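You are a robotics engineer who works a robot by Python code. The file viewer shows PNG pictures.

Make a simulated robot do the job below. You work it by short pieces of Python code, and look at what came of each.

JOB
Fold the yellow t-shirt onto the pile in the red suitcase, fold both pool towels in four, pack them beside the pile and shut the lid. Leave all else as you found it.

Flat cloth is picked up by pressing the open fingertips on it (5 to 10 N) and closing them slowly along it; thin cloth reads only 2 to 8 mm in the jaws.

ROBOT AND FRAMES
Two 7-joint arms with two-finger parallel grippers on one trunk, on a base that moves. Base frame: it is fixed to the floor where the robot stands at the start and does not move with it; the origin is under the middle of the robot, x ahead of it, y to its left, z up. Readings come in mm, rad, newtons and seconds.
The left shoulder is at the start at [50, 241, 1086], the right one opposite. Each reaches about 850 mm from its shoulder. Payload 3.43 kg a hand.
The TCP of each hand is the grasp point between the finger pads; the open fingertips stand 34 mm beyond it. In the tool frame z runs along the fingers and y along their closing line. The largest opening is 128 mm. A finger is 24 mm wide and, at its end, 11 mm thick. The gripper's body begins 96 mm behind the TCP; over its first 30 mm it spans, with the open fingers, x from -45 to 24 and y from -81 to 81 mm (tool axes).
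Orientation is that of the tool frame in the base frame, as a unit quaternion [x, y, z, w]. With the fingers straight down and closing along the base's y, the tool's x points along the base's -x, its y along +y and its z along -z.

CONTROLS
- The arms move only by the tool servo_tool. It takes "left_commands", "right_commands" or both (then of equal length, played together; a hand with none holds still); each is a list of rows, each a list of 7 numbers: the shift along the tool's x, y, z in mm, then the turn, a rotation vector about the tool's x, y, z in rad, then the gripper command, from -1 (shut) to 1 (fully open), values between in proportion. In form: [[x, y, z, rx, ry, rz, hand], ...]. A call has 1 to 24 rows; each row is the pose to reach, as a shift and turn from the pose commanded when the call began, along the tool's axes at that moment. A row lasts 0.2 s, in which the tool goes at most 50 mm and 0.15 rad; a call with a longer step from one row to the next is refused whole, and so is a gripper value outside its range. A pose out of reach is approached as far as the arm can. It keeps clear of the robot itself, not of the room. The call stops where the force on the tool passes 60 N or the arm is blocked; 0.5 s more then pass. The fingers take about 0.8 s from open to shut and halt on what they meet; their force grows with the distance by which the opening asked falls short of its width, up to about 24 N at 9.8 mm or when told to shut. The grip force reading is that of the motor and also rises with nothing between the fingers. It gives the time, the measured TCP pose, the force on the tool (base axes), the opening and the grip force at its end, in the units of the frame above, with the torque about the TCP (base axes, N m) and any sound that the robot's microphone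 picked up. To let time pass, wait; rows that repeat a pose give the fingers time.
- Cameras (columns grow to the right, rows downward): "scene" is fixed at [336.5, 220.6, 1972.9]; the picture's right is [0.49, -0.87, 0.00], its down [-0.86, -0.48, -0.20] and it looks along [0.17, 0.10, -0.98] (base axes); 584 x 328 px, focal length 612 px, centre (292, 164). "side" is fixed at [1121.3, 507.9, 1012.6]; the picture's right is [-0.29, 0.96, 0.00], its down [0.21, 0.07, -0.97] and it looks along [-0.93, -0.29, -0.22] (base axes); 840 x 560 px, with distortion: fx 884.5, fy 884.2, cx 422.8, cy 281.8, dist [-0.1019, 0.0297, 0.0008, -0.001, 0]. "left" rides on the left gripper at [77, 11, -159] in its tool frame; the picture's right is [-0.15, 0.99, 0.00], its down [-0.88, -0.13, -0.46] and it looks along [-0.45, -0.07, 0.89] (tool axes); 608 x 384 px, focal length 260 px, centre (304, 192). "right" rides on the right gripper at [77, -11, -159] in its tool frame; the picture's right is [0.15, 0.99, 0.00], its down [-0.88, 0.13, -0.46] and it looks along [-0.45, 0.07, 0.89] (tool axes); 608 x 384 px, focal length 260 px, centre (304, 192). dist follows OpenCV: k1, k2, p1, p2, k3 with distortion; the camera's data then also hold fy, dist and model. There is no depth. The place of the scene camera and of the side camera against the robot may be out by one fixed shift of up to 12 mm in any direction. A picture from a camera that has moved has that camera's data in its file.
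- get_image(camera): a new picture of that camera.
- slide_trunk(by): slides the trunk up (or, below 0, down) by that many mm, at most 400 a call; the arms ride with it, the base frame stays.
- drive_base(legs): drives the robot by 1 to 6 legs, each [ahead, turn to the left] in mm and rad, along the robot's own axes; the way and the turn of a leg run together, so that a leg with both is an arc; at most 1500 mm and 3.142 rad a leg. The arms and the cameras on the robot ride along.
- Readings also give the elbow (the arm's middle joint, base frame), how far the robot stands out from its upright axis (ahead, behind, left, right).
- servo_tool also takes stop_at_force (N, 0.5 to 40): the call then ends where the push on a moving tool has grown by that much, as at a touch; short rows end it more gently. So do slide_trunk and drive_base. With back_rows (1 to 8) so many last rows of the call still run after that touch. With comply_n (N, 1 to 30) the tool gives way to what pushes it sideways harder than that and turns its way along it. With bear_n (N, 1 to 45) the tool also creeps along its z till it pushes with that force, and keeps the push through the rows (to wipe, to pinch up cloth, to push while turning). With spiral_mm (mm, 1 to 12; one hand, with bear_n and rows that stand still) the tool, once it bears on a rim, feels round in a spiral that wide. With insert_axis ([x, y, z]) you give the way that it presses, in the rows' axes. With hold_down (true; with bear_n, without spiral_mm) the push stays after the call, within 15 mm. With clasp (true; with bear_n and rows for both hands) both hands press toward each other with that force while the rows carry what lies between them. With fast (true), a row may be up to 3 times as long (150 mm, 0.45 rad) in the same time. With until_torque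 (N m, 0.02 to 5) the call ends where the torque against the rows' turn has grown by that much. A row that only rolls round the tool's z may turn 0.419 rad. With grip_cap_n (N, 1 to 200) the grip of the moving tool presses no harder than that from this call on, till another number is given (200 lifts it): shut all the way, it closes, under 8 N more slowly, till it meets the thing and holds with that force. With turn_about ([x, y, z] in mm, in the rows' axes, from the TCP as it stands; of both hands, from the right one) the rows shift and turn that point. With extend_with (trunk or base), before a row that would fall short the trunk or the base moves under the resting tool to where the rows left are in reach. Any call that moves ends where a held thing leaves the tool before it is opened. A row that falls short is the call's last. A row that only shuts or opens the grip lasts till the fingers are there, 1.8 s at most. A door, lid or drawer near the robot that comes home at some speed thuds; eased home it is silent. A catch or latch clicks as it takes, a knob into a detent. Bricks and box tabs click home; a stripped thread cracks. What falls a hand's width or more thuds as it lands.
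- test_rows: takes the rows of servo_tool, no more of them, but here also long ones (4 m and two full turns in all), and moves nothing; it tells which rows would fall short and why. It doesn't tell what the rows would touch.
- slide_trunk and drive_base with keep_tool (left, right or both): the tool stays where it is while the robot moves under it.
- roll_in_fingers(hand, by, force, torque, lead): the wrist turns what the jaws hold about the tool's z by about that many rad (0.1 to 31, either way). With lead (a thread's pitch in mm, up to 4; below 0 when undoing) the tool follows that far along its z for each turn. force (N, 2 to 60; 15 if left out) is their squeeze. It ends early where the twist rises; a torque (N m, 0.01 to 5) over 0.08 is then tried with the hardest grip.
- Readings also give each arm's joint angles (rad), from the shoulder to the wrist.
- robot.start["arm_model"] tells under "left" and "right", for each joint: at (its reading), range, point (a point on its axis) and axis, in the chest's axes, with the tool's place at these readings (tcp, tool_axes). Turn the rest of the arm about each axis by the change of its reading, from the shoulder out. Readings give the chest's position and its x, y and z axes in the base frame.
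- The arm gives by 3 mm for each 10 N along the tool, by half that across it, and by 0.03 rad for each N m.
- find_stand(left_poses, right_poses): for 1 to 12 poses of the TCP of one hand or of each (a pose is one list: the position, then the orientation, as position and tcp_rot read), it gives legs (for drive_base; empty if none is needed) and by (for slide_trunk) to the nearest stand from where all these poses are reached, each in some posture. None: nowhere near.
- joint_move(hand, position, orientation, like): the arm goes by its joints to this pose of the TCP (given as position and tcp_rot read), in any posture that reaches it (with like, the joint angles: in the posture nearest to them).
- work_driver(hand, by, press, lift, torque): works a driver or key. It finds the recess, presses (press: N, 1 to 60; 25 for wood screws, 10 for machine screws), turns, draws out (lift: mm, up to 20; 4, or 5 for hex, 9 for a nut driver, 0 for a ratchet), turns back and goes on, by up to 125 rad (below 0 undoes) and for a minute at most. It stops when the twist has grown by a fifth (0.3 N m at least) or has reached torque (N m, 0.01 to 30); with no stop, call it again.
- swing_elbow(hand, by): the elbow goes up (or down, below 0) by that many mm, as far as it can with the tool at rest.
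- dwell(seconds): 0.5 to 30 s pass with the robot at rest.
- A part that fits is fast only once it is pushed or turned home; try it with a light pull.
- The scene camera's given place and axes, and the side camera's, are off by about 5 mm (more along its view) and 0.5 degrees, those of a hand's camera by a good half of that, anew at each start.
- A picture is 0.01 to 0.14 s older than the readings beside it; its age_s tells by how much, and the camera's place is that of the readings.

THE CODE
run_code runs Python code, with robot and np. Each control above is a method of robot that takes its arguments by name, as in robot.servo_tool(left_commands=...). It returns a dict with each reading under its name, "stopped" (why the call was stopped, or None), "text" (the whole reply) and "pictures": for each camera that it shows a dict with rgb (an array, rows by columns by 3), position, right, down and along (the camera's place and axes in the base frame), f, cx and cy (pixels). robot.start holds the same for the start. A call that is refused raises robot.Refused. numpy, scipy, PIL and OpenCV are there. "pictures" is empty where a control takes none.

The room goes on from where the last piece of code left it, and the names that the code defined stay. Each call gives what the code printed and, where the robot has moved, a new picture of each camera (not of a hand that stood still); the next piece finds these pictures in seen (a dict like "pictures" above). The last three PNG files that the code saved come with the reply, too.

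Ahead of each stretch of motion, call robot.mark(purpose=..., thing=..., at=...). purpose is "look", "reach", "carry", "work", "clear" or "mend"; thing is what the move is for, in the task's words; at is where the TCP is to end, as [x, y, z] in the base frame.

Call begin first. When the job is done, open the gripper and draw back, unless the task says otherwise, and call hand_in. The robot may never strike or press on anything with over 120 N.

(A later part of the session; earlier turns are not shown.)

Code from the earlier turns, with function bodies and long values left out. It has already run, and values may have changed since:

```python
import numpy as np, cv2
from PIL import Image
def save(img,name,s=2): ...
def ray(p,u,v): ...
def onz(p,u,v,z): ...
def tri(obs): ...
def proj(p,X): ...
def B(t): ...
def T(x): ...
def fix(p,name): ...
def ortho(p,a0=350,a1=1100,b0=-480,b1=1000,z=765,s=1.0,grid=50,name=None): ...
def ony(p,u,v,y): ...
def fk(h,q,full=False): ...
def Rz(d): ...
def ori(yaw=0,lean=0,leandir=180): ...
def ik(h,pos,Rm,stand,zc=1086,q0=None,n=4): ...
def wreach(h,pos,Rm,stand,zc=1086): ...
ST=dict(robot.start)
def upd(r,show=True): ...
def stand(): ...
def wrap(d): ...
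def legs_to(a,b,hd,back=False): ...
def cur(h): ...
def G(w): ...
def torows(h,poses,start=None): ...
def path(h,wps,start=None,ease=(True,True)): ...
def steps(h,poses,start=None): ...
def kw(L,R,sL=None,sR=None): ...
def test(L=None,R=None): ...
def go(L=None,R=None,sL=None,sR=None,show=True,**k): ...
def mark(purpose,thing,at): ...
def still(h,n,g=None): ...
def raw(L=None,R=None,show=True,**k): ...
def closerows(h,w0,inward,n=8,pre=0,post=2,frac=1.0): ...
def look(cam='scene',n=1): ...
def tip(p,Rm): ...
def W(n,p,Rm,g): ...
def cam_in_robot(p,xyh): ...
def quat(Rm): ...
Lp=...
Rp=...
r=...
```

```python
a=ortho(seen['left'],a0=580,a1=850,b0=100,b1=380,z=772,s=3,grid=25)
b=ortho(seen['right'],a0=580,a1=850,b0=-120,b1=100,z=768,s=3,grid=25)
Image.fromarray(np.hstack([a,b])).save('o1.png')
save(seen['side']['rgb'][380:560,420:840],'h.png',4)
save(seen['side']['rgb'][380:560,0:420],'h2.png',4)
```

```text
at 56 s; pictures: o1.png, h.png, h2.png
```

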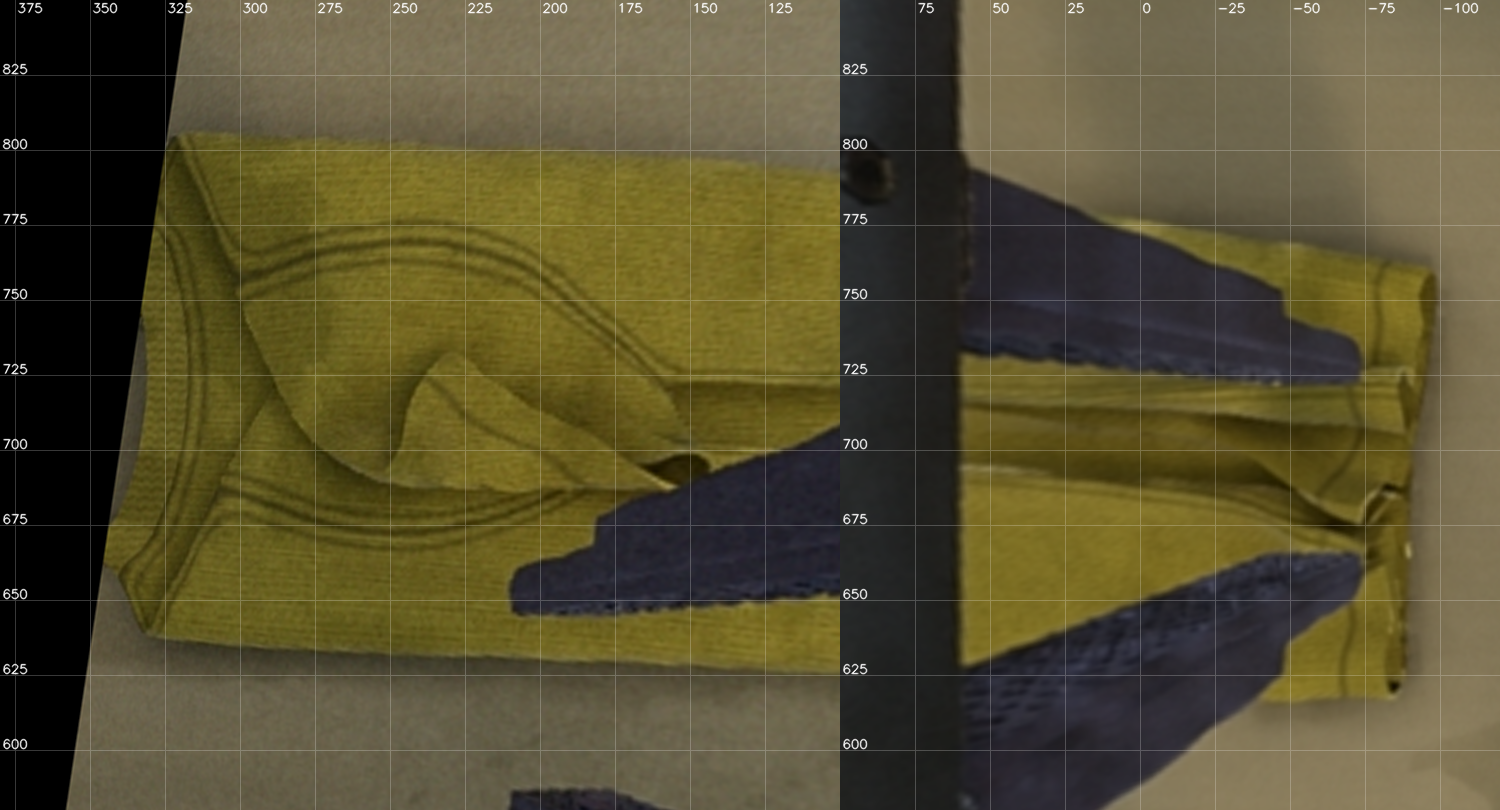

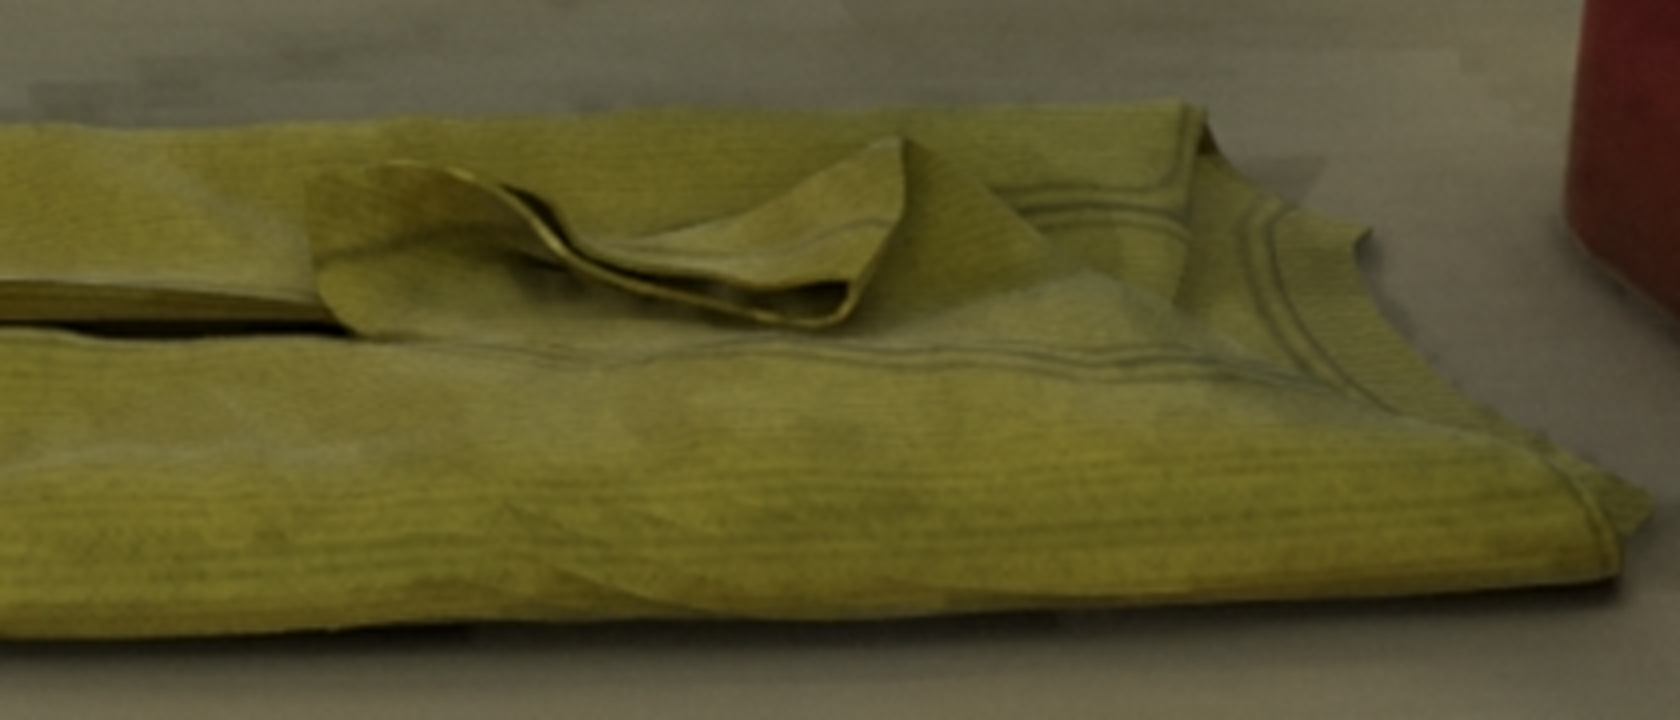

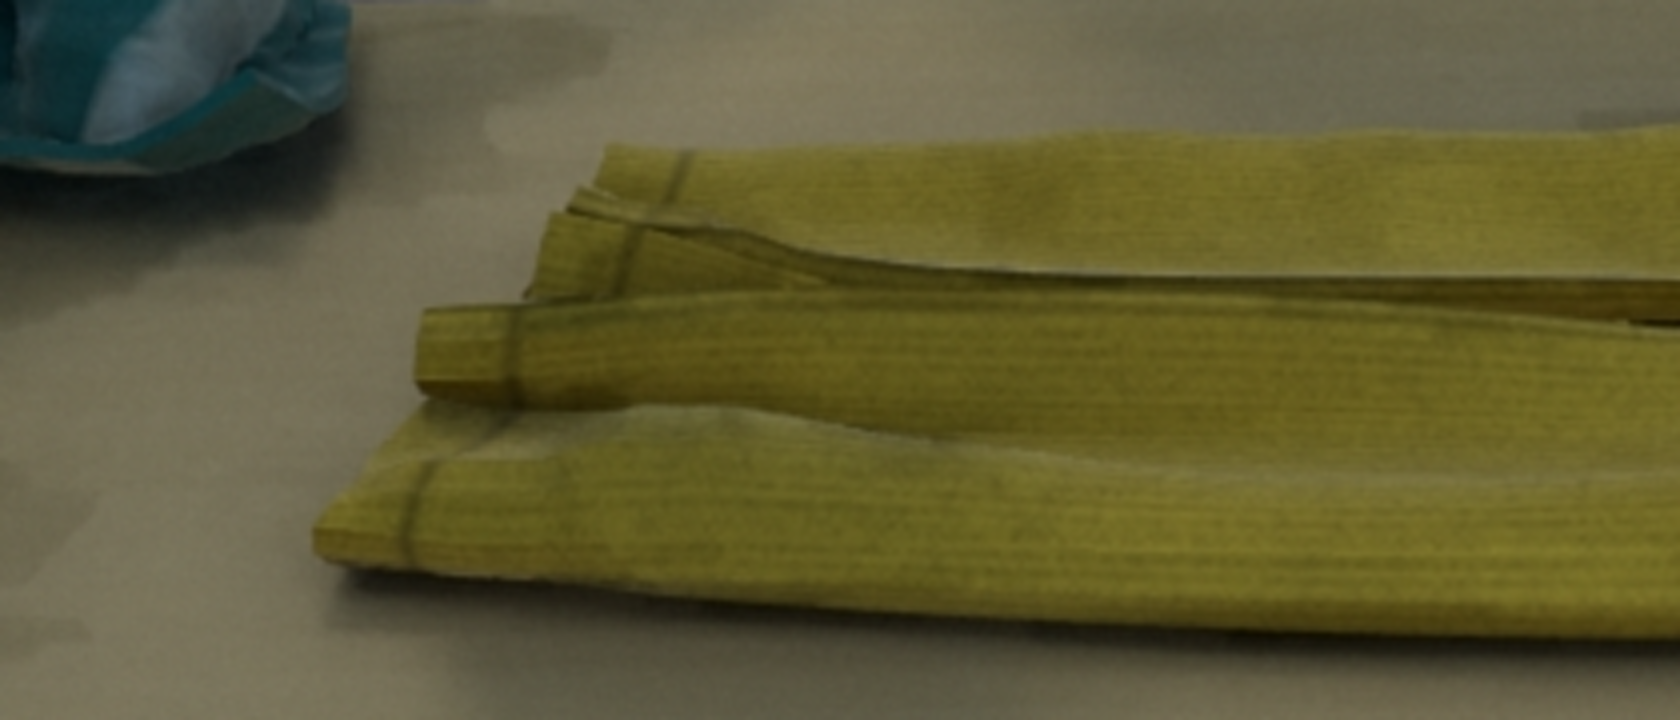

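```python
oL=ori(-183,8,0);oR=ori(-3,13,180)
Lp=path('left',[W(7,(690,150,875),ori(-132,3,0),G(48)),W(14,(752,20,835),ori(-178,8,0),G(48)),W(20,(748,-66,778),oL,G(48))])
Rp=path('right',[W(7,(650,-75,840),ori(45,6,180),G(48)),W(14,(630,-58,810),ori(0,13,180),G(48)),W(20,(633,-56,778),oR,G(48))])
r=test(Lp,Rp)
```

```text
left 20 max step (np.float64(37.2), 0.178)
right 20 max step (np.float64(11.2), 0.175)
every row is in reach
at 56 s; pictures: scene, side
```

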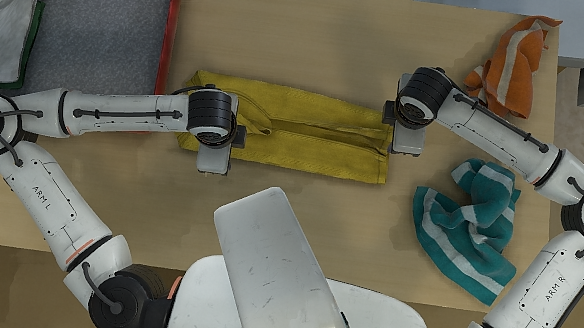

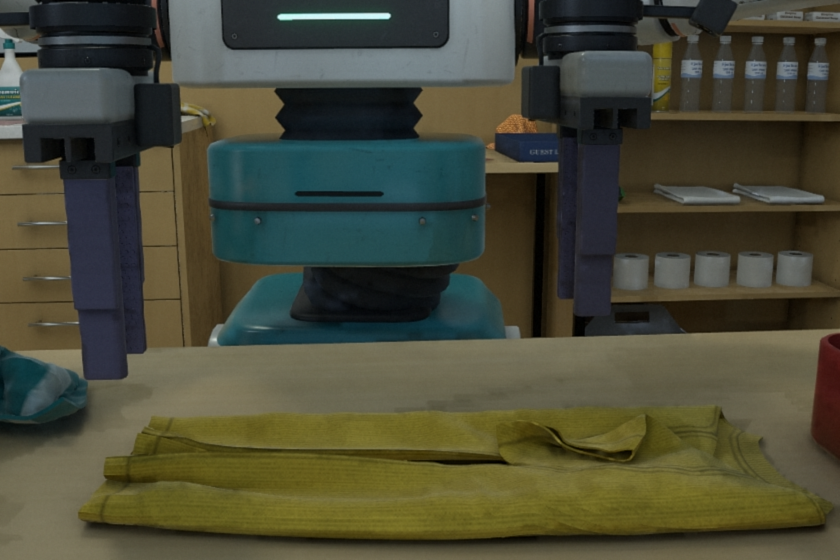

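```python
def P_(w): return (w[1],w[2],w[3])
Lw=[W(8,(690,150,875),ori(-128,3,0),G(48)),W(18,(752,-5,825),ori(-180,8,0),G(48)),W(24,(748,-66,778),oL,G(48))]
Rw=[W(8,(650,-75,840),ori(50,6,180),G(48)),W(18,(630,-58,805),ori(0,13,180),G(48)),W(24,(633,-56,778),oR,G(48))]
Lf=[W(0,(765,50,880),ori(-183,8,0),-1),W(0,(778,113,908),ori(-183,6,0),-1),W(0,(790,271,792),ori(-183,5,0),-1)]
Rf=[W(0,(633,60,880),ori(-3,16,180),-1),W(0,(638,124,908),ori(-3,18,180),-1),W(0,(652,282,790),ori(-3,22,180),-1)]
r=test([P_(w) for w in Lw+Lf],[P_(w) for w in Rw+Rf])
Lp=path('left',Lw);Rp=path('right',Rw);print(steps('left',Lp),steps('right',Rp))
```

```text
left 6 max step (np.float64(196.3), 0.911)
right 6 max step (np.float64(198.0), 0.881)
right hand would fall short: row 6 (row 6: the arm would meet the robot's body; short by 104.0 mm and 0.035 rad; no clear posture reaches the last pose from here; with extend_with the robot looks for a place from which the rows are in reach)
(np.float64(30.7), 0.141) (np.float64(8.5), 0.136)
at 56 s; pictures: scene, side
```

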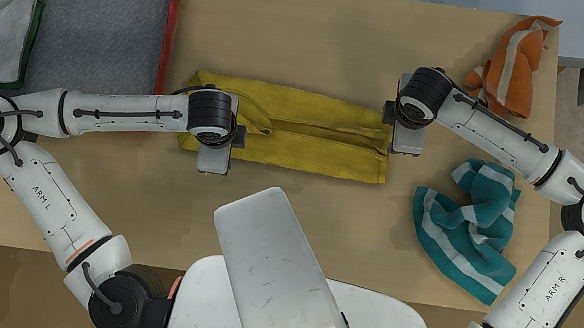

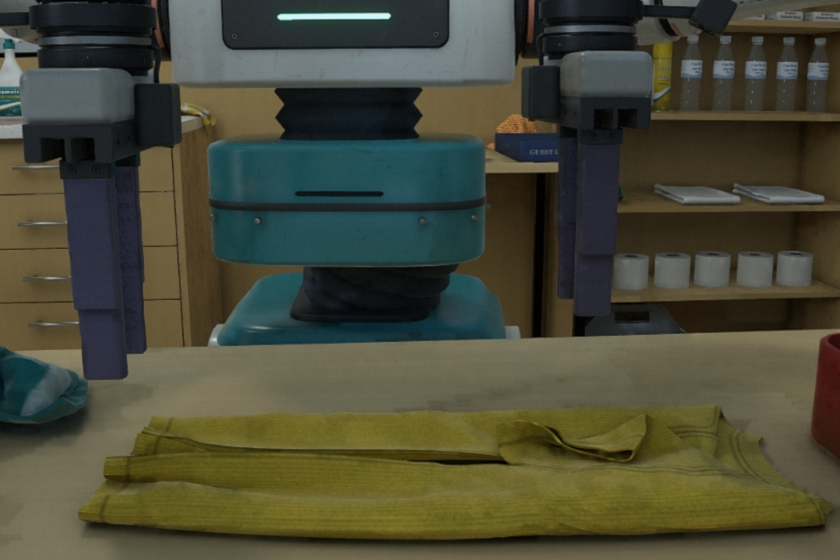

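```python
import io,contextlib
def tq(L=None,R=None):
    r=robot.test_rows(**kw(L,R));return r['text']
for lean,ld in[(25,-100),(28,-110),(32,-105),(35,-115)]:
    Rf=[W(0,(633,60,880),ori(-3,16,200),-1),W(0,(638,124,908),ori(-3,20,230),-1),W(0,(646,200,870),ori(-3,lean*0.9,ld-10),-1),W(0,(652,282,790),ori(-3,lean,ld),-1)]
    Lf=[W(0,(765,50,880),ori(-183,8,0),-1),W(0,(778,113,908),ori(-183,8,0),-1),W(0,(785,190,870),ori(-183,8,0),-1),W(0,(790,271,792),ori(-183,8,0),-1)]
    print(lean,ld,tq([P_(w) for w in Lw+Lf],[P_(w) for w in Rw+Rf]))
```

```text
25 -100 every row is in reach
28 -110 every row is in reach
32 -105 every row is in reach
35 -115 every row is in reach
at 56 s; pictures: scene, side
```

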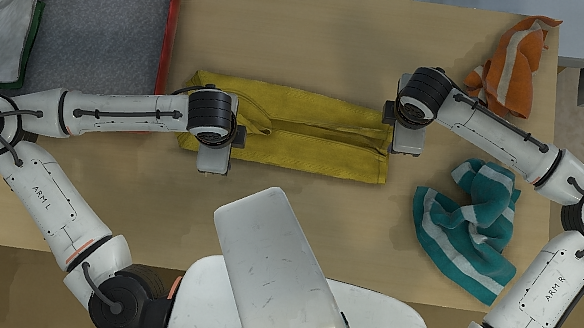

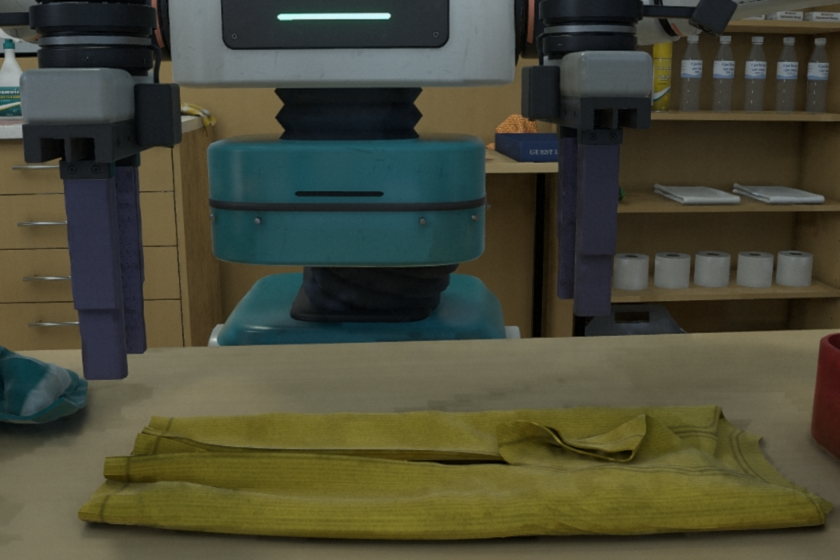

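```python
mark('reach','yellow t-shirt',Lp[-1][0])
r=go(Lp,Rp)
a=ortho(seen['left'],a0=580,a1=850,b0=-150,b1=50,z=765,s=3,grid=25)
b=ortho(seen['right'],a0=580,a1=850,b0=-150,b1=50,z=765,s=3,grid=25)
Image.fromarray(np.hstack([a,b])).save('o1.png')
```

```text
t=60.9 stopped=None
 left: T[753.3 -65.9 811.1] w=47.7 gf=0.0 F=[-0.   0.4 -0.3] q=[ 1.51 -0.18 -1.61  0.82  1.68 -1.57 -2.09]
 right: T[625.4 -56.  811.1] w=47.3 gf=0.1 F=[0.3 0.7 1.7] q=[ 1.59  0.54 -1.74  2.21  1.26 -1.43  1.64]
 | left joints allow a turn about the tool's z of: [0.873, -5.061] | right joints allow a turn about the tool's z of: [1.396, -4.712] | stops so far: 1
at 61 s; pictures: scene, right, left, side, o1.png
```

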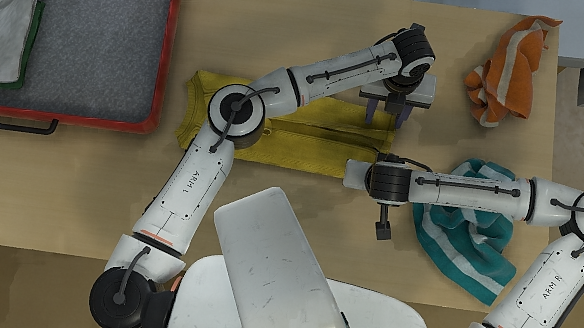

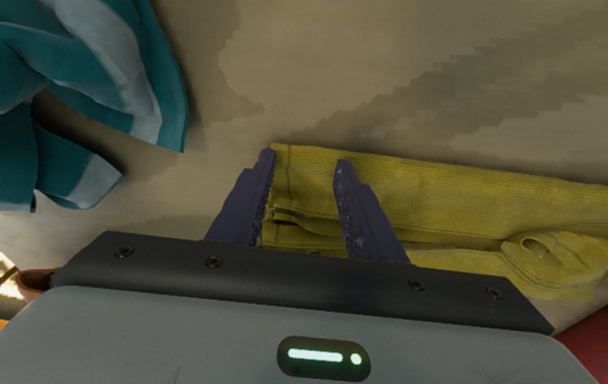

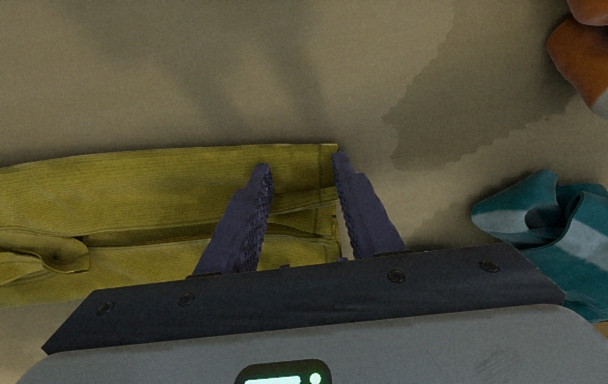

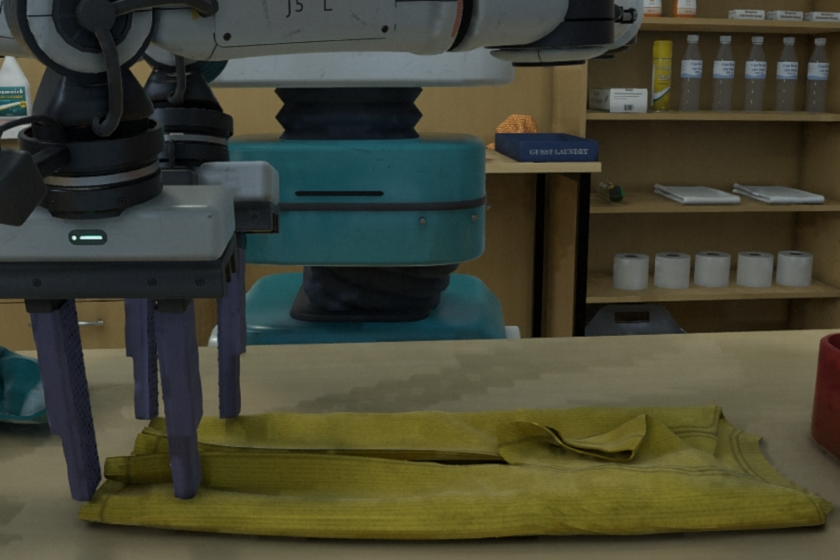

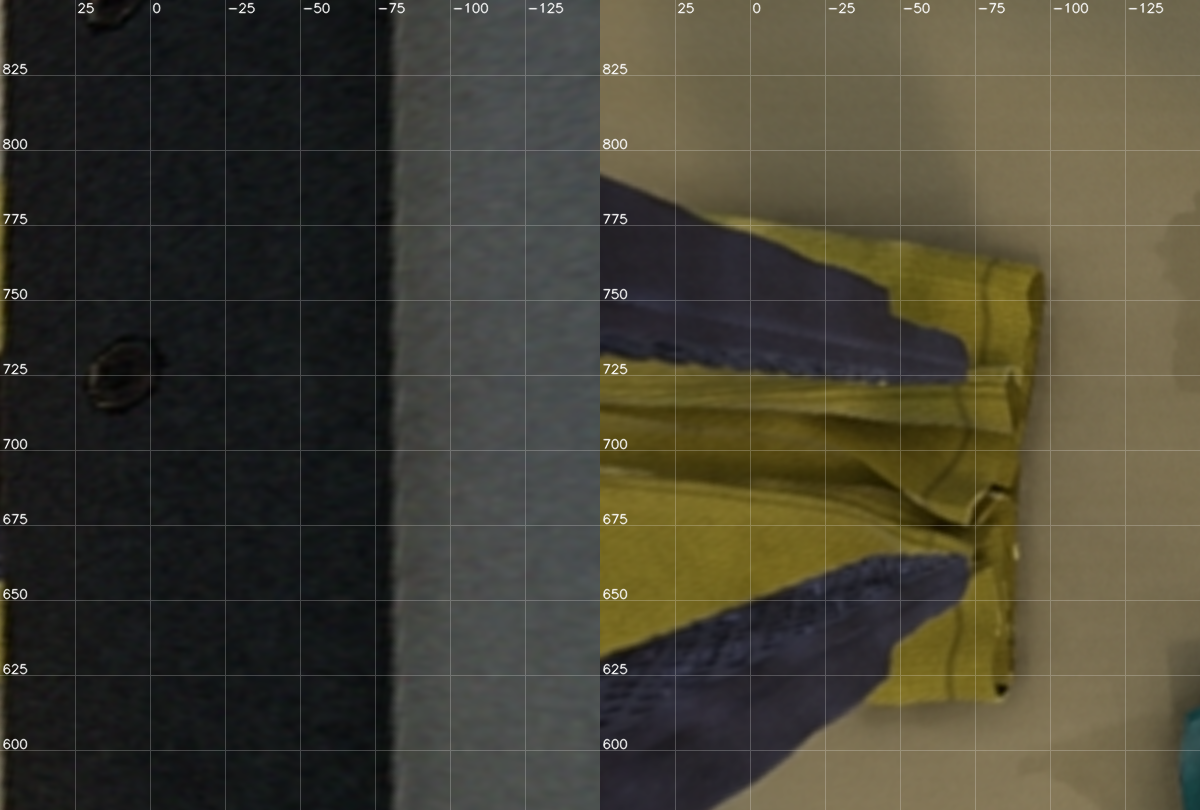

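```python
def tips(h):
    p,Rm=cur(h);w=ST[h+'_width']
    return [np.array([p+Rm@[x,s*y,34] for x,y in[(-12,w/2),(12,w/2),(12,w/2+11),(-12,w/2+11)]]) for s in(1,-1)]
def ortho2(p,a0,a1,b0,b1,z,s=3,hands=('left','right'),grid=25):
    im=ortho(p,a0,a1,b0,b1,z,s,grid)
    for h in hands:
        for q in tips(h):
            cv2.polylines(im,[np.stack([(b1-q[:,1])*s,(a1-q[:,0])*s],1).astype(np.int32)],True,(255,0,0),1)
    return im
Image.fromarray(np.hstack([ortho2(seen[h],580,800,-150,50,765) for h in('left','right')])).save('o1.png')
```

```text
at 61 s; pictures: o1.png
```

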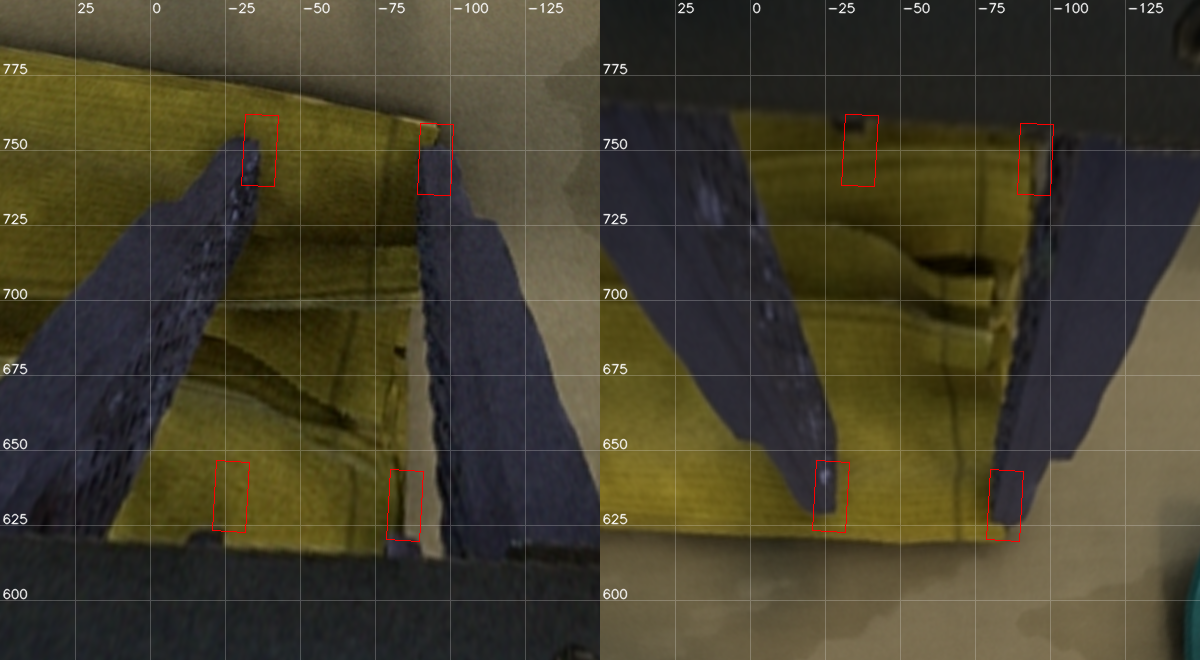

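```python
Lp=path('left',[W(3,(745,-63,766),oL,G(48))]);Rp=path('right',[W(3,(636,-53,767),oR,G(48))])
mark('reach','yellow t-shirt',Lp[-1][0])
r=go(Lp,Rp)
mark('work','yellow t-shirt',(750,-42,798))
r=raw(closerows('left',48,(0,1,0),n=7,pre=4,post=2),closerows('right',48,(0,1,0),n=7,pre=4,post=2),bear_n=8)
```

```text
t=62.0 stopped=None
 left: T[750.2 -63.  800.1] w=47.7 gf=0.0 F=[ 0.5 -1.6  1.6] q=[ 1.49 -0.15 -1.62  0.87  1.66 -1.55 -2.06]
 right: T[628.3 -53.2 800.7] w=47.4 gf=0.2 F=[0.5 0.1 2.1] q=[ 1.57  0.54 -1.76  2.19  1.23 -1.41  1.64]
 | left joints allow a turn about the tool's z of: [0.873, -5.061] | right joints allow a turn about the tool's z of: [1.745, -4.712] | stops so far: 1
t=69.6 stopped=None
 left: T[749.6 -43.2 798.6] w=3.6 gf=24.3 F=[ 1.7 -3.6  9. ] q=[ 1.48 -0.07 -1.61  0.98  1.65 -1.54 -2.03]
 right: T[630.5 -32.4 798.6] w=9.0 gf=2.9 F=[ 0.5 -2.7  8.2] q=[ 1.55  0.46 -1.75  2.15  1.22 -1.43  1.68]
 | stops so far: 1
at 70 s; pictures: scene, right, left, side
```

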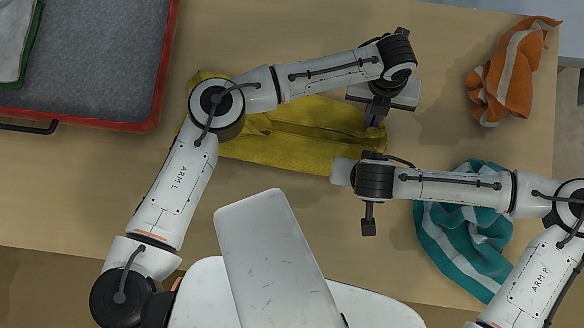

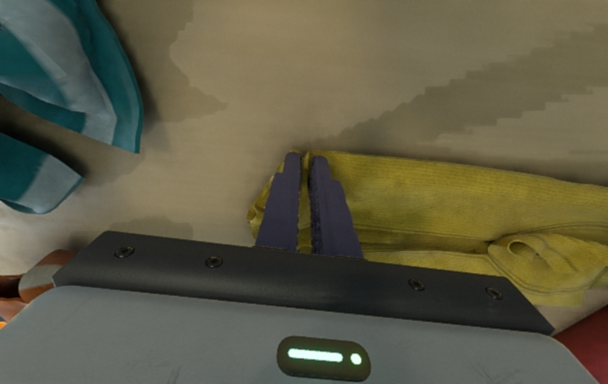

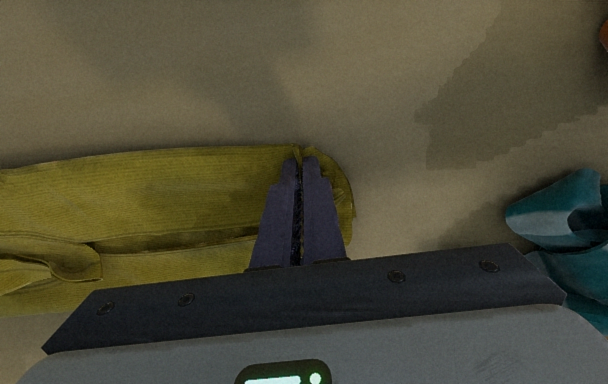

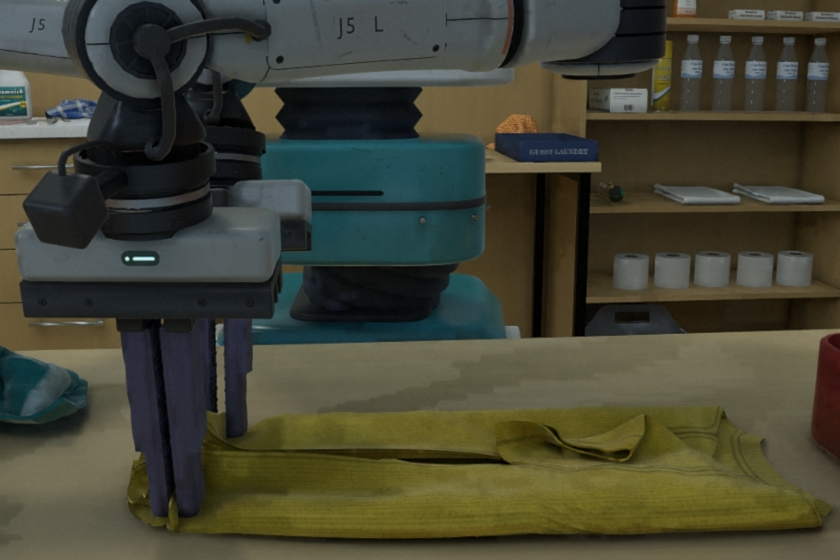

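```python
Lp=path('left',[W(4,(750,-28,790),oL,-1),W(9,(764,40,868),ori(-183,8,0),-1),W(13,(775,113,903),ori(-183,8,0),-1),W(17,(783,190,872),ori(-183,9,20),-1),W(21,(787,250,815),ori(-183,12,50),-1),W(24,(788,268,790),ori(-183,14,60),-1)])
Rp=path('right',[W(4,(635,-18,790),oR,-1),W(9,(637,50,868),ori(-3,15,195),-1),W(13,(642,124,903),ori(-3,19,228),-1),W(17,(648,201,872),ori(-3,22,250),-1),W(21,(652,262,815),ori(-3,24,258),-1),W(24,(653,280,791),ori(-3,25,260),-1)])
r=test(Lp,Rp)
if 'every row is in reach' in r['text']:
    mark('work','yellow t-shirt',Lp[-1][0])
    r=go(Lp,Rp)
    _=ortho(look(),b1=500,b0=-200,a0=500,a1=1020,z=770,s=1.6,name='o1.png')
```

```text
left 24 max step (np.float64(32.8), 0.032)
right 24 max step (np.float64(31.5), 0.07)
every row is in reach
t=74.9 stopped=None
 left: T[793.1 276.  820.2] w=3.6 gf=23.6 F=[0.8 0.1 0. ] q=[ 1.45  0.89 -1.5   1.48  1.73 -1.51 -2.5 ]
 right: T[649.3 266.  819.8] w=5.6 gf=18.7 F=[ 1.4 -0.3  2.1] q=[ 1.4  -0.2  -1.57  1.42  1.36 -1.14  1.56]
 | left joints allow a turn about the tool's z of: [0.524, -5.585] | right joints allow a turn about the tool's z of: [1.571, -4.538] | stops so far: 1
at 75 s; pictures: scene, right, left, side, o1.png
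```

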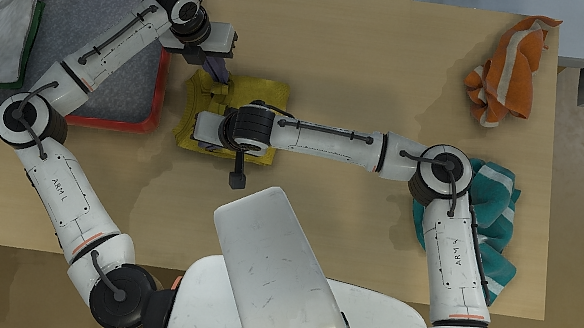

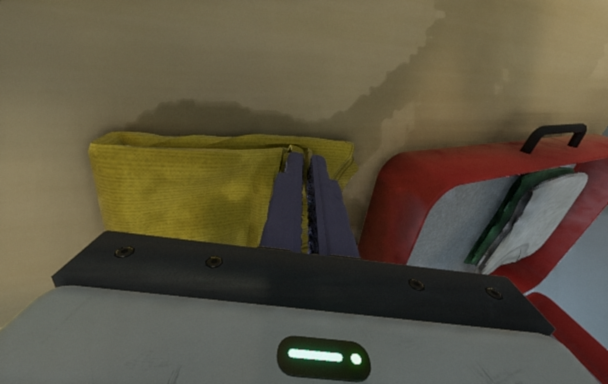

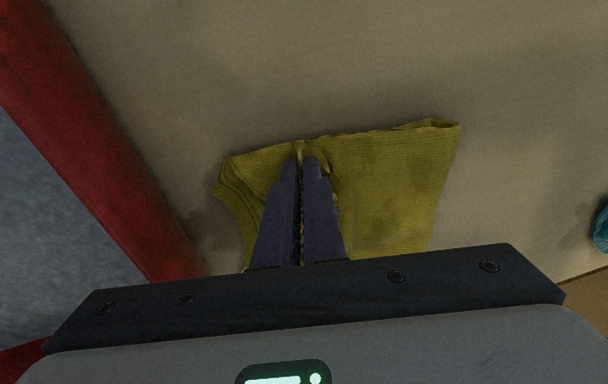

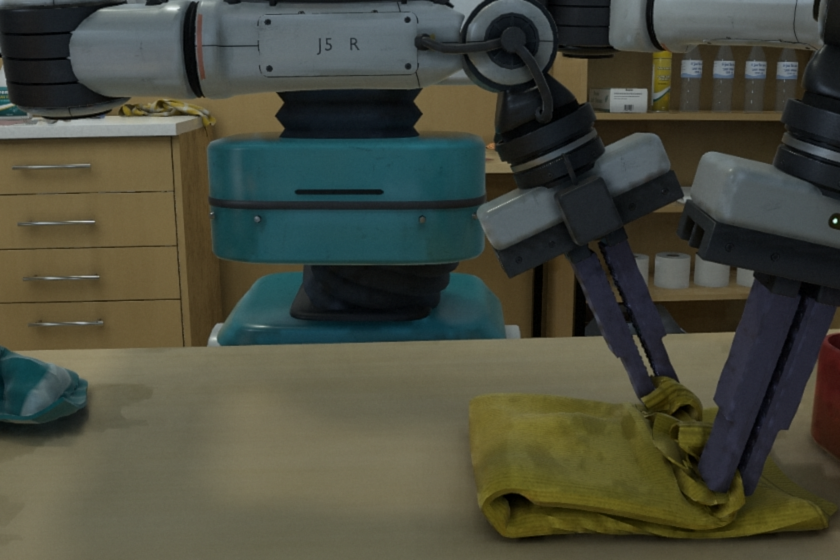

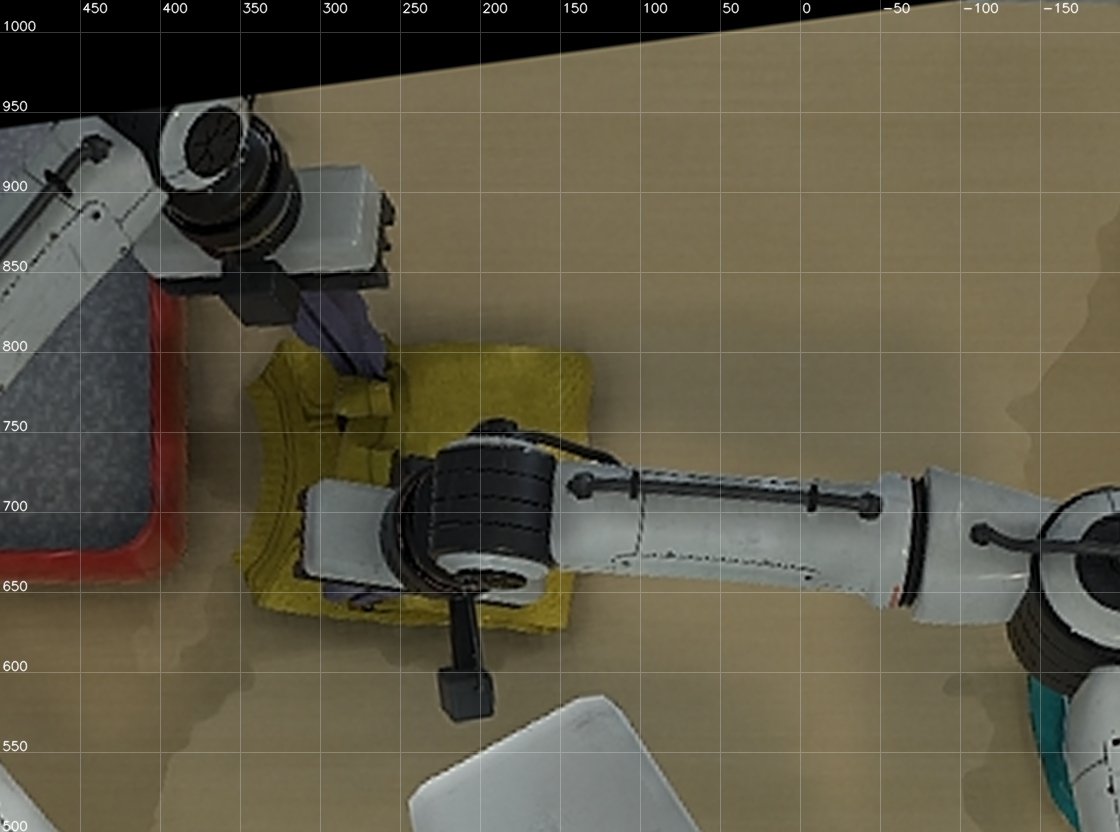

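```python
Lp=path('left',[W(3,(788,272,788),ori(-183,13,55),G(18)),W(7,(789,300,783),ori(-183,9,30),G(22)),W(11,(790,329,781),ori(-183,8,0),G(22)),W(15,(790,328,845),ori(-183,8,-10),G(36))])
Rp=path('right',[W(3,(653,284,794),ori(-3,26,260),G(18)),W(7,(654,313,793),ori(-3,32,262),G(22)),W(11,(655,342,792),ori(-3,38,262),G(22)),W(15,(652,335,850),ori(-3,37,262),G(36))])
r=test(Lp,Rp)
if 'every row is in reach' in r['text']:
    mark('clear','yellow t-shirt',Lp[-1][0])
    r=go(Lp,Rp)
    _=ortho(look(),b1=500,b0=-100,a0=500,a1=950,z=775,s=2,name='o1.png')
```

```text
left 15 max step (np.float64(15.5), 0.04)
right 15 max step (np.float64(14.1), 0.041)
every row is in reach
t=78.4 stopped=None
 left: T[794.6 328.2 878.5] w=34.9 gf=0.1 F=[ 0.9 -1.4 -1.9] q=[ 1.58  0.88 -1.52  1.47  1.65 -1.75 -2.48]
 right: T[649.3 314.8 877. ] w=34.8 gf=0.1 F=[0.9 0.3 0. ] q=[ 1.39 -0.23 -1.48  1.41  1.33 -1.03  1.56]
 | left joints allow a turn about the tool's z of: [0.524, -5.411] | right joints allow a turn about the tool's z of: [1.396, -4.538] | stops so far: 1
at 79 s; pictures: scene, right, left, side, o1.png
```

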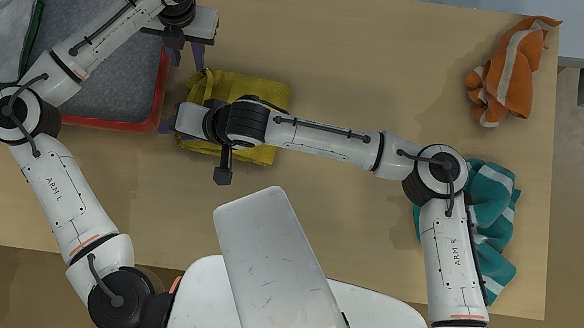

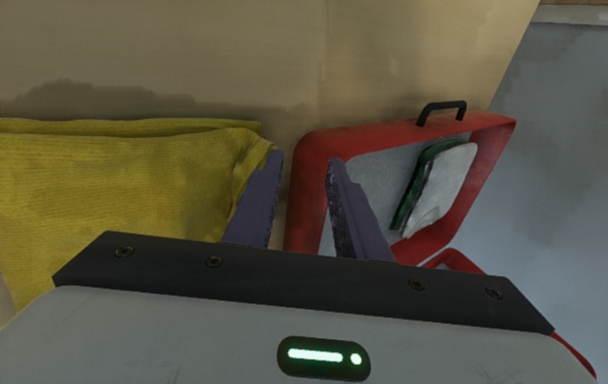

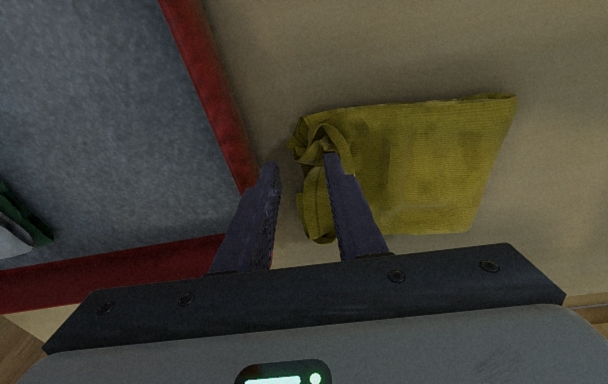

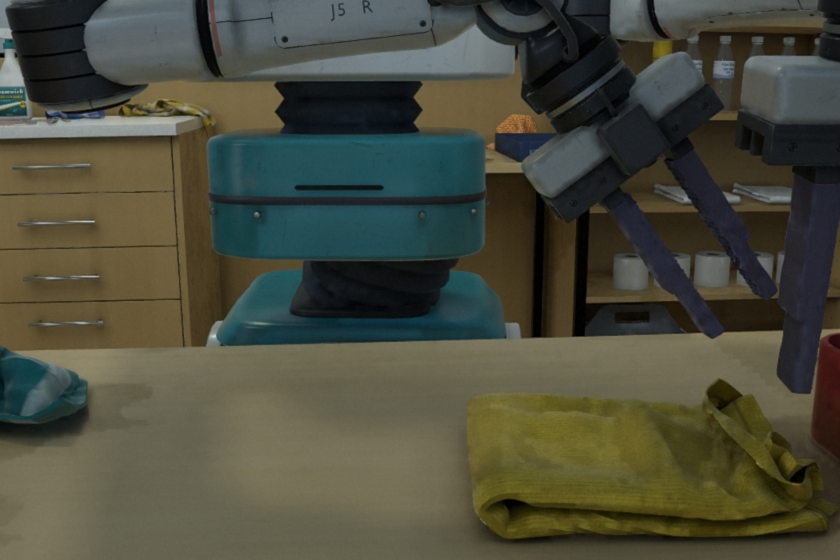

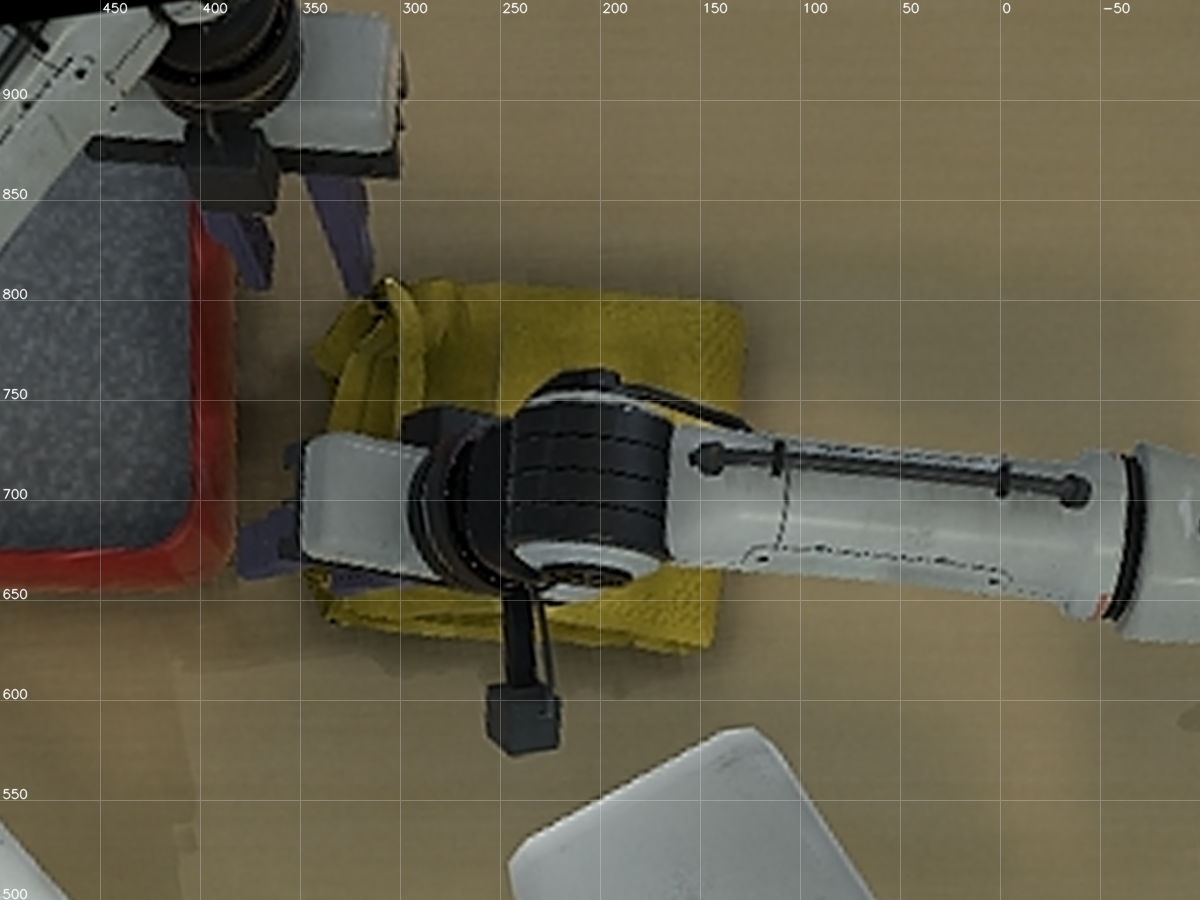

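```python
oL=ori(-185,5,0);oR=ori(-5,9,180)
Lp=path('left',[W(6,(785,200,840),oL,G(44)),W(11,(779,139,800),oL,G(44))])
Rp=path('right',[W(6,(648,212,842),ori(-4,18,235),G(44)),W(11,(647,152,800),oR,G(44))])
r=test(Lp,Rp)
if 'every row is in reach' in r['text']:
    mark('reach','yellow t-shirt',Lp[-1][0])
    r=go(Lp,Rp)
    Image.fromarray(np.hstack([ortho2(look(h),590,840,80,280,773) for h in('left','right')])).save('o1.png')
```

```text
left 11 max step (np.float64(28.8), 0.015)
right 11 max step (np.float64(24.9), 0.096)
every row is in reach
t=81.2 stopped=None
 left: T[781.4 138.5 833. ] w=43.9 gf=0.1 F=[ 1.5  0.3 -1.1] q=[ 1.52  0.48 -1.55  1.44  1.61 -1.61 -2.15]
 right: T[641.5 151.7 834. ] w=42.8 gf=0.0 F=[-0.5  1.6  1.1] q=[ 1.58 -0.15 -1.64  1.59  1.42 -1.51  1.72]
 | left joints allow a turn about the tool's z of: [0.698, -5.061] | right joints allow a turn about the tool's z of: [1.222, -4.712] | stops so far: 1
at 81 s; pictures: scene, right, left, side, o1.png
```

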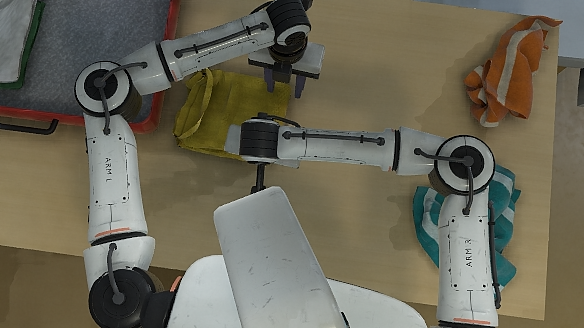

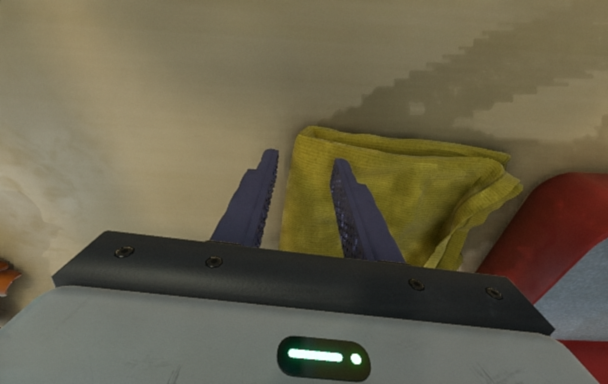

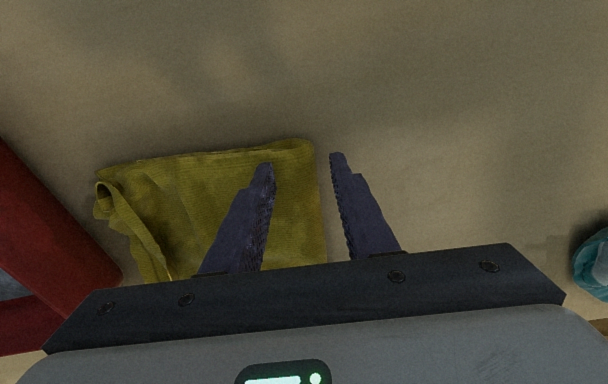

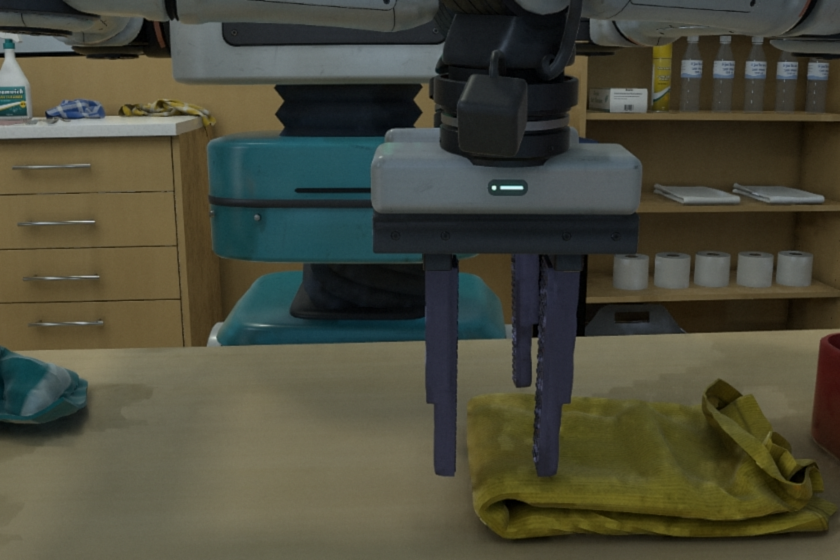

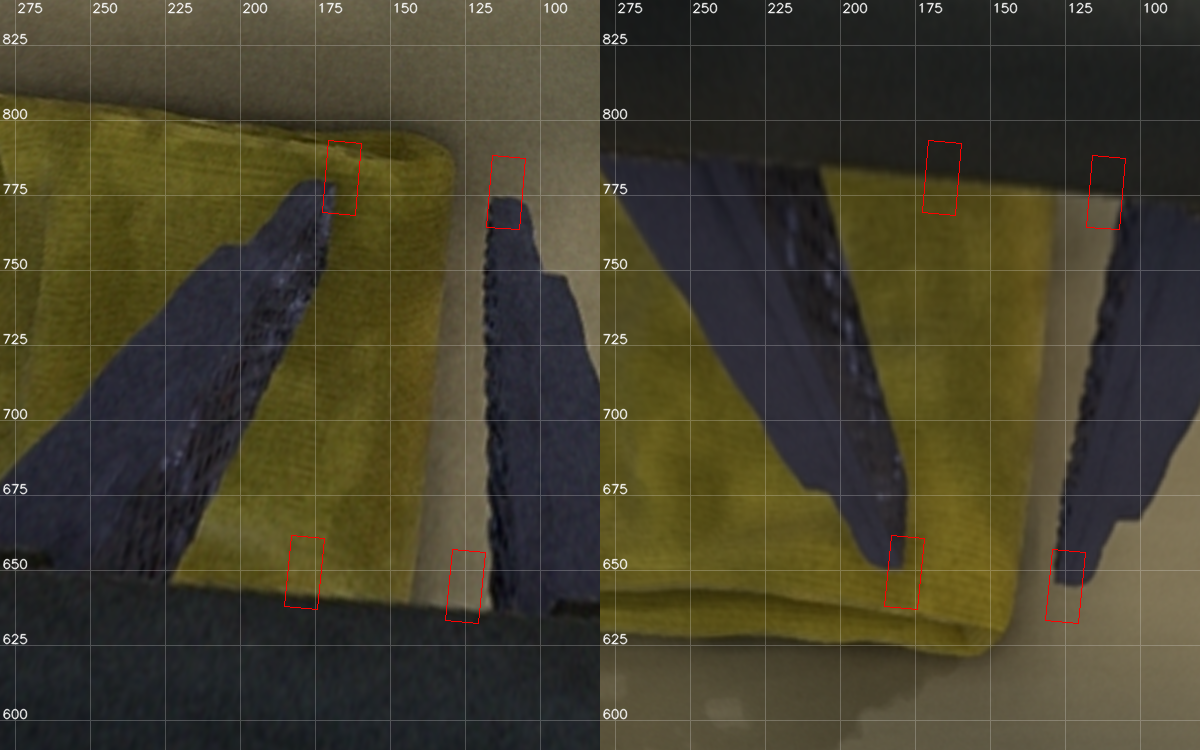

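```python
Lp=path('left',[W(5,(775,143,767),oL,G(44))]);Rp=path('right',[W(5,(649,156,768),oR,G(44))])
mark('reach','yellow t-shirt',Lp[-1][0])
r=go(Lp,Rp)
mark('work','yellow t-shirt',(778,160,798))
r=raw(closerows('left',44,(0,1,0),n=6,pre=4,post=2,frac=0.8),closerows('right',44,(0,1,0),n=6,pre=4,post=2,frac=0.8),bear_n=7)
```

```text
t=82.4 stopped=None
 left: T[778.1 142.6 803.6] w=43.7 gf=0.0 F=[ 0.6 -0.9  5. ] q=[ 1.47  0.5  -1.57  1.46  1.56 -1.55 -2.15]
 right: T[643.7 156.3 803.1] w=42.7 gf=0.1 F=[-1.1  0.2  6.5] q=[ 1.54 -0.17 -1.7   1.56  1.38 -1.45  1.71]
 | left joints allow a turn about the tool's z of: [0.698, -5.061] | right joints allow a turn about the tool's z of: [1.571, -4.712] | stops so far: 1
t=85.3 stopped=None
 left: T[778.9 156.2 803.3] w=7.8 gf=15.1 F=[-0.5 -3.6  7.8] q=[ 1.46  0.54 -1.56  1.48  1.56 -1.55 -2.18]
 right: T[645.7 170.4 802.9] w=7.6 gf=19.8 F=[ 0.2 -1.7  7.4] q=[ 1.53 -0.22 -1.7   1.5   1.38 -1.45  1.7 ]
 | stops so far: 1
at 85 s; pictures: scene, right, left, side
```

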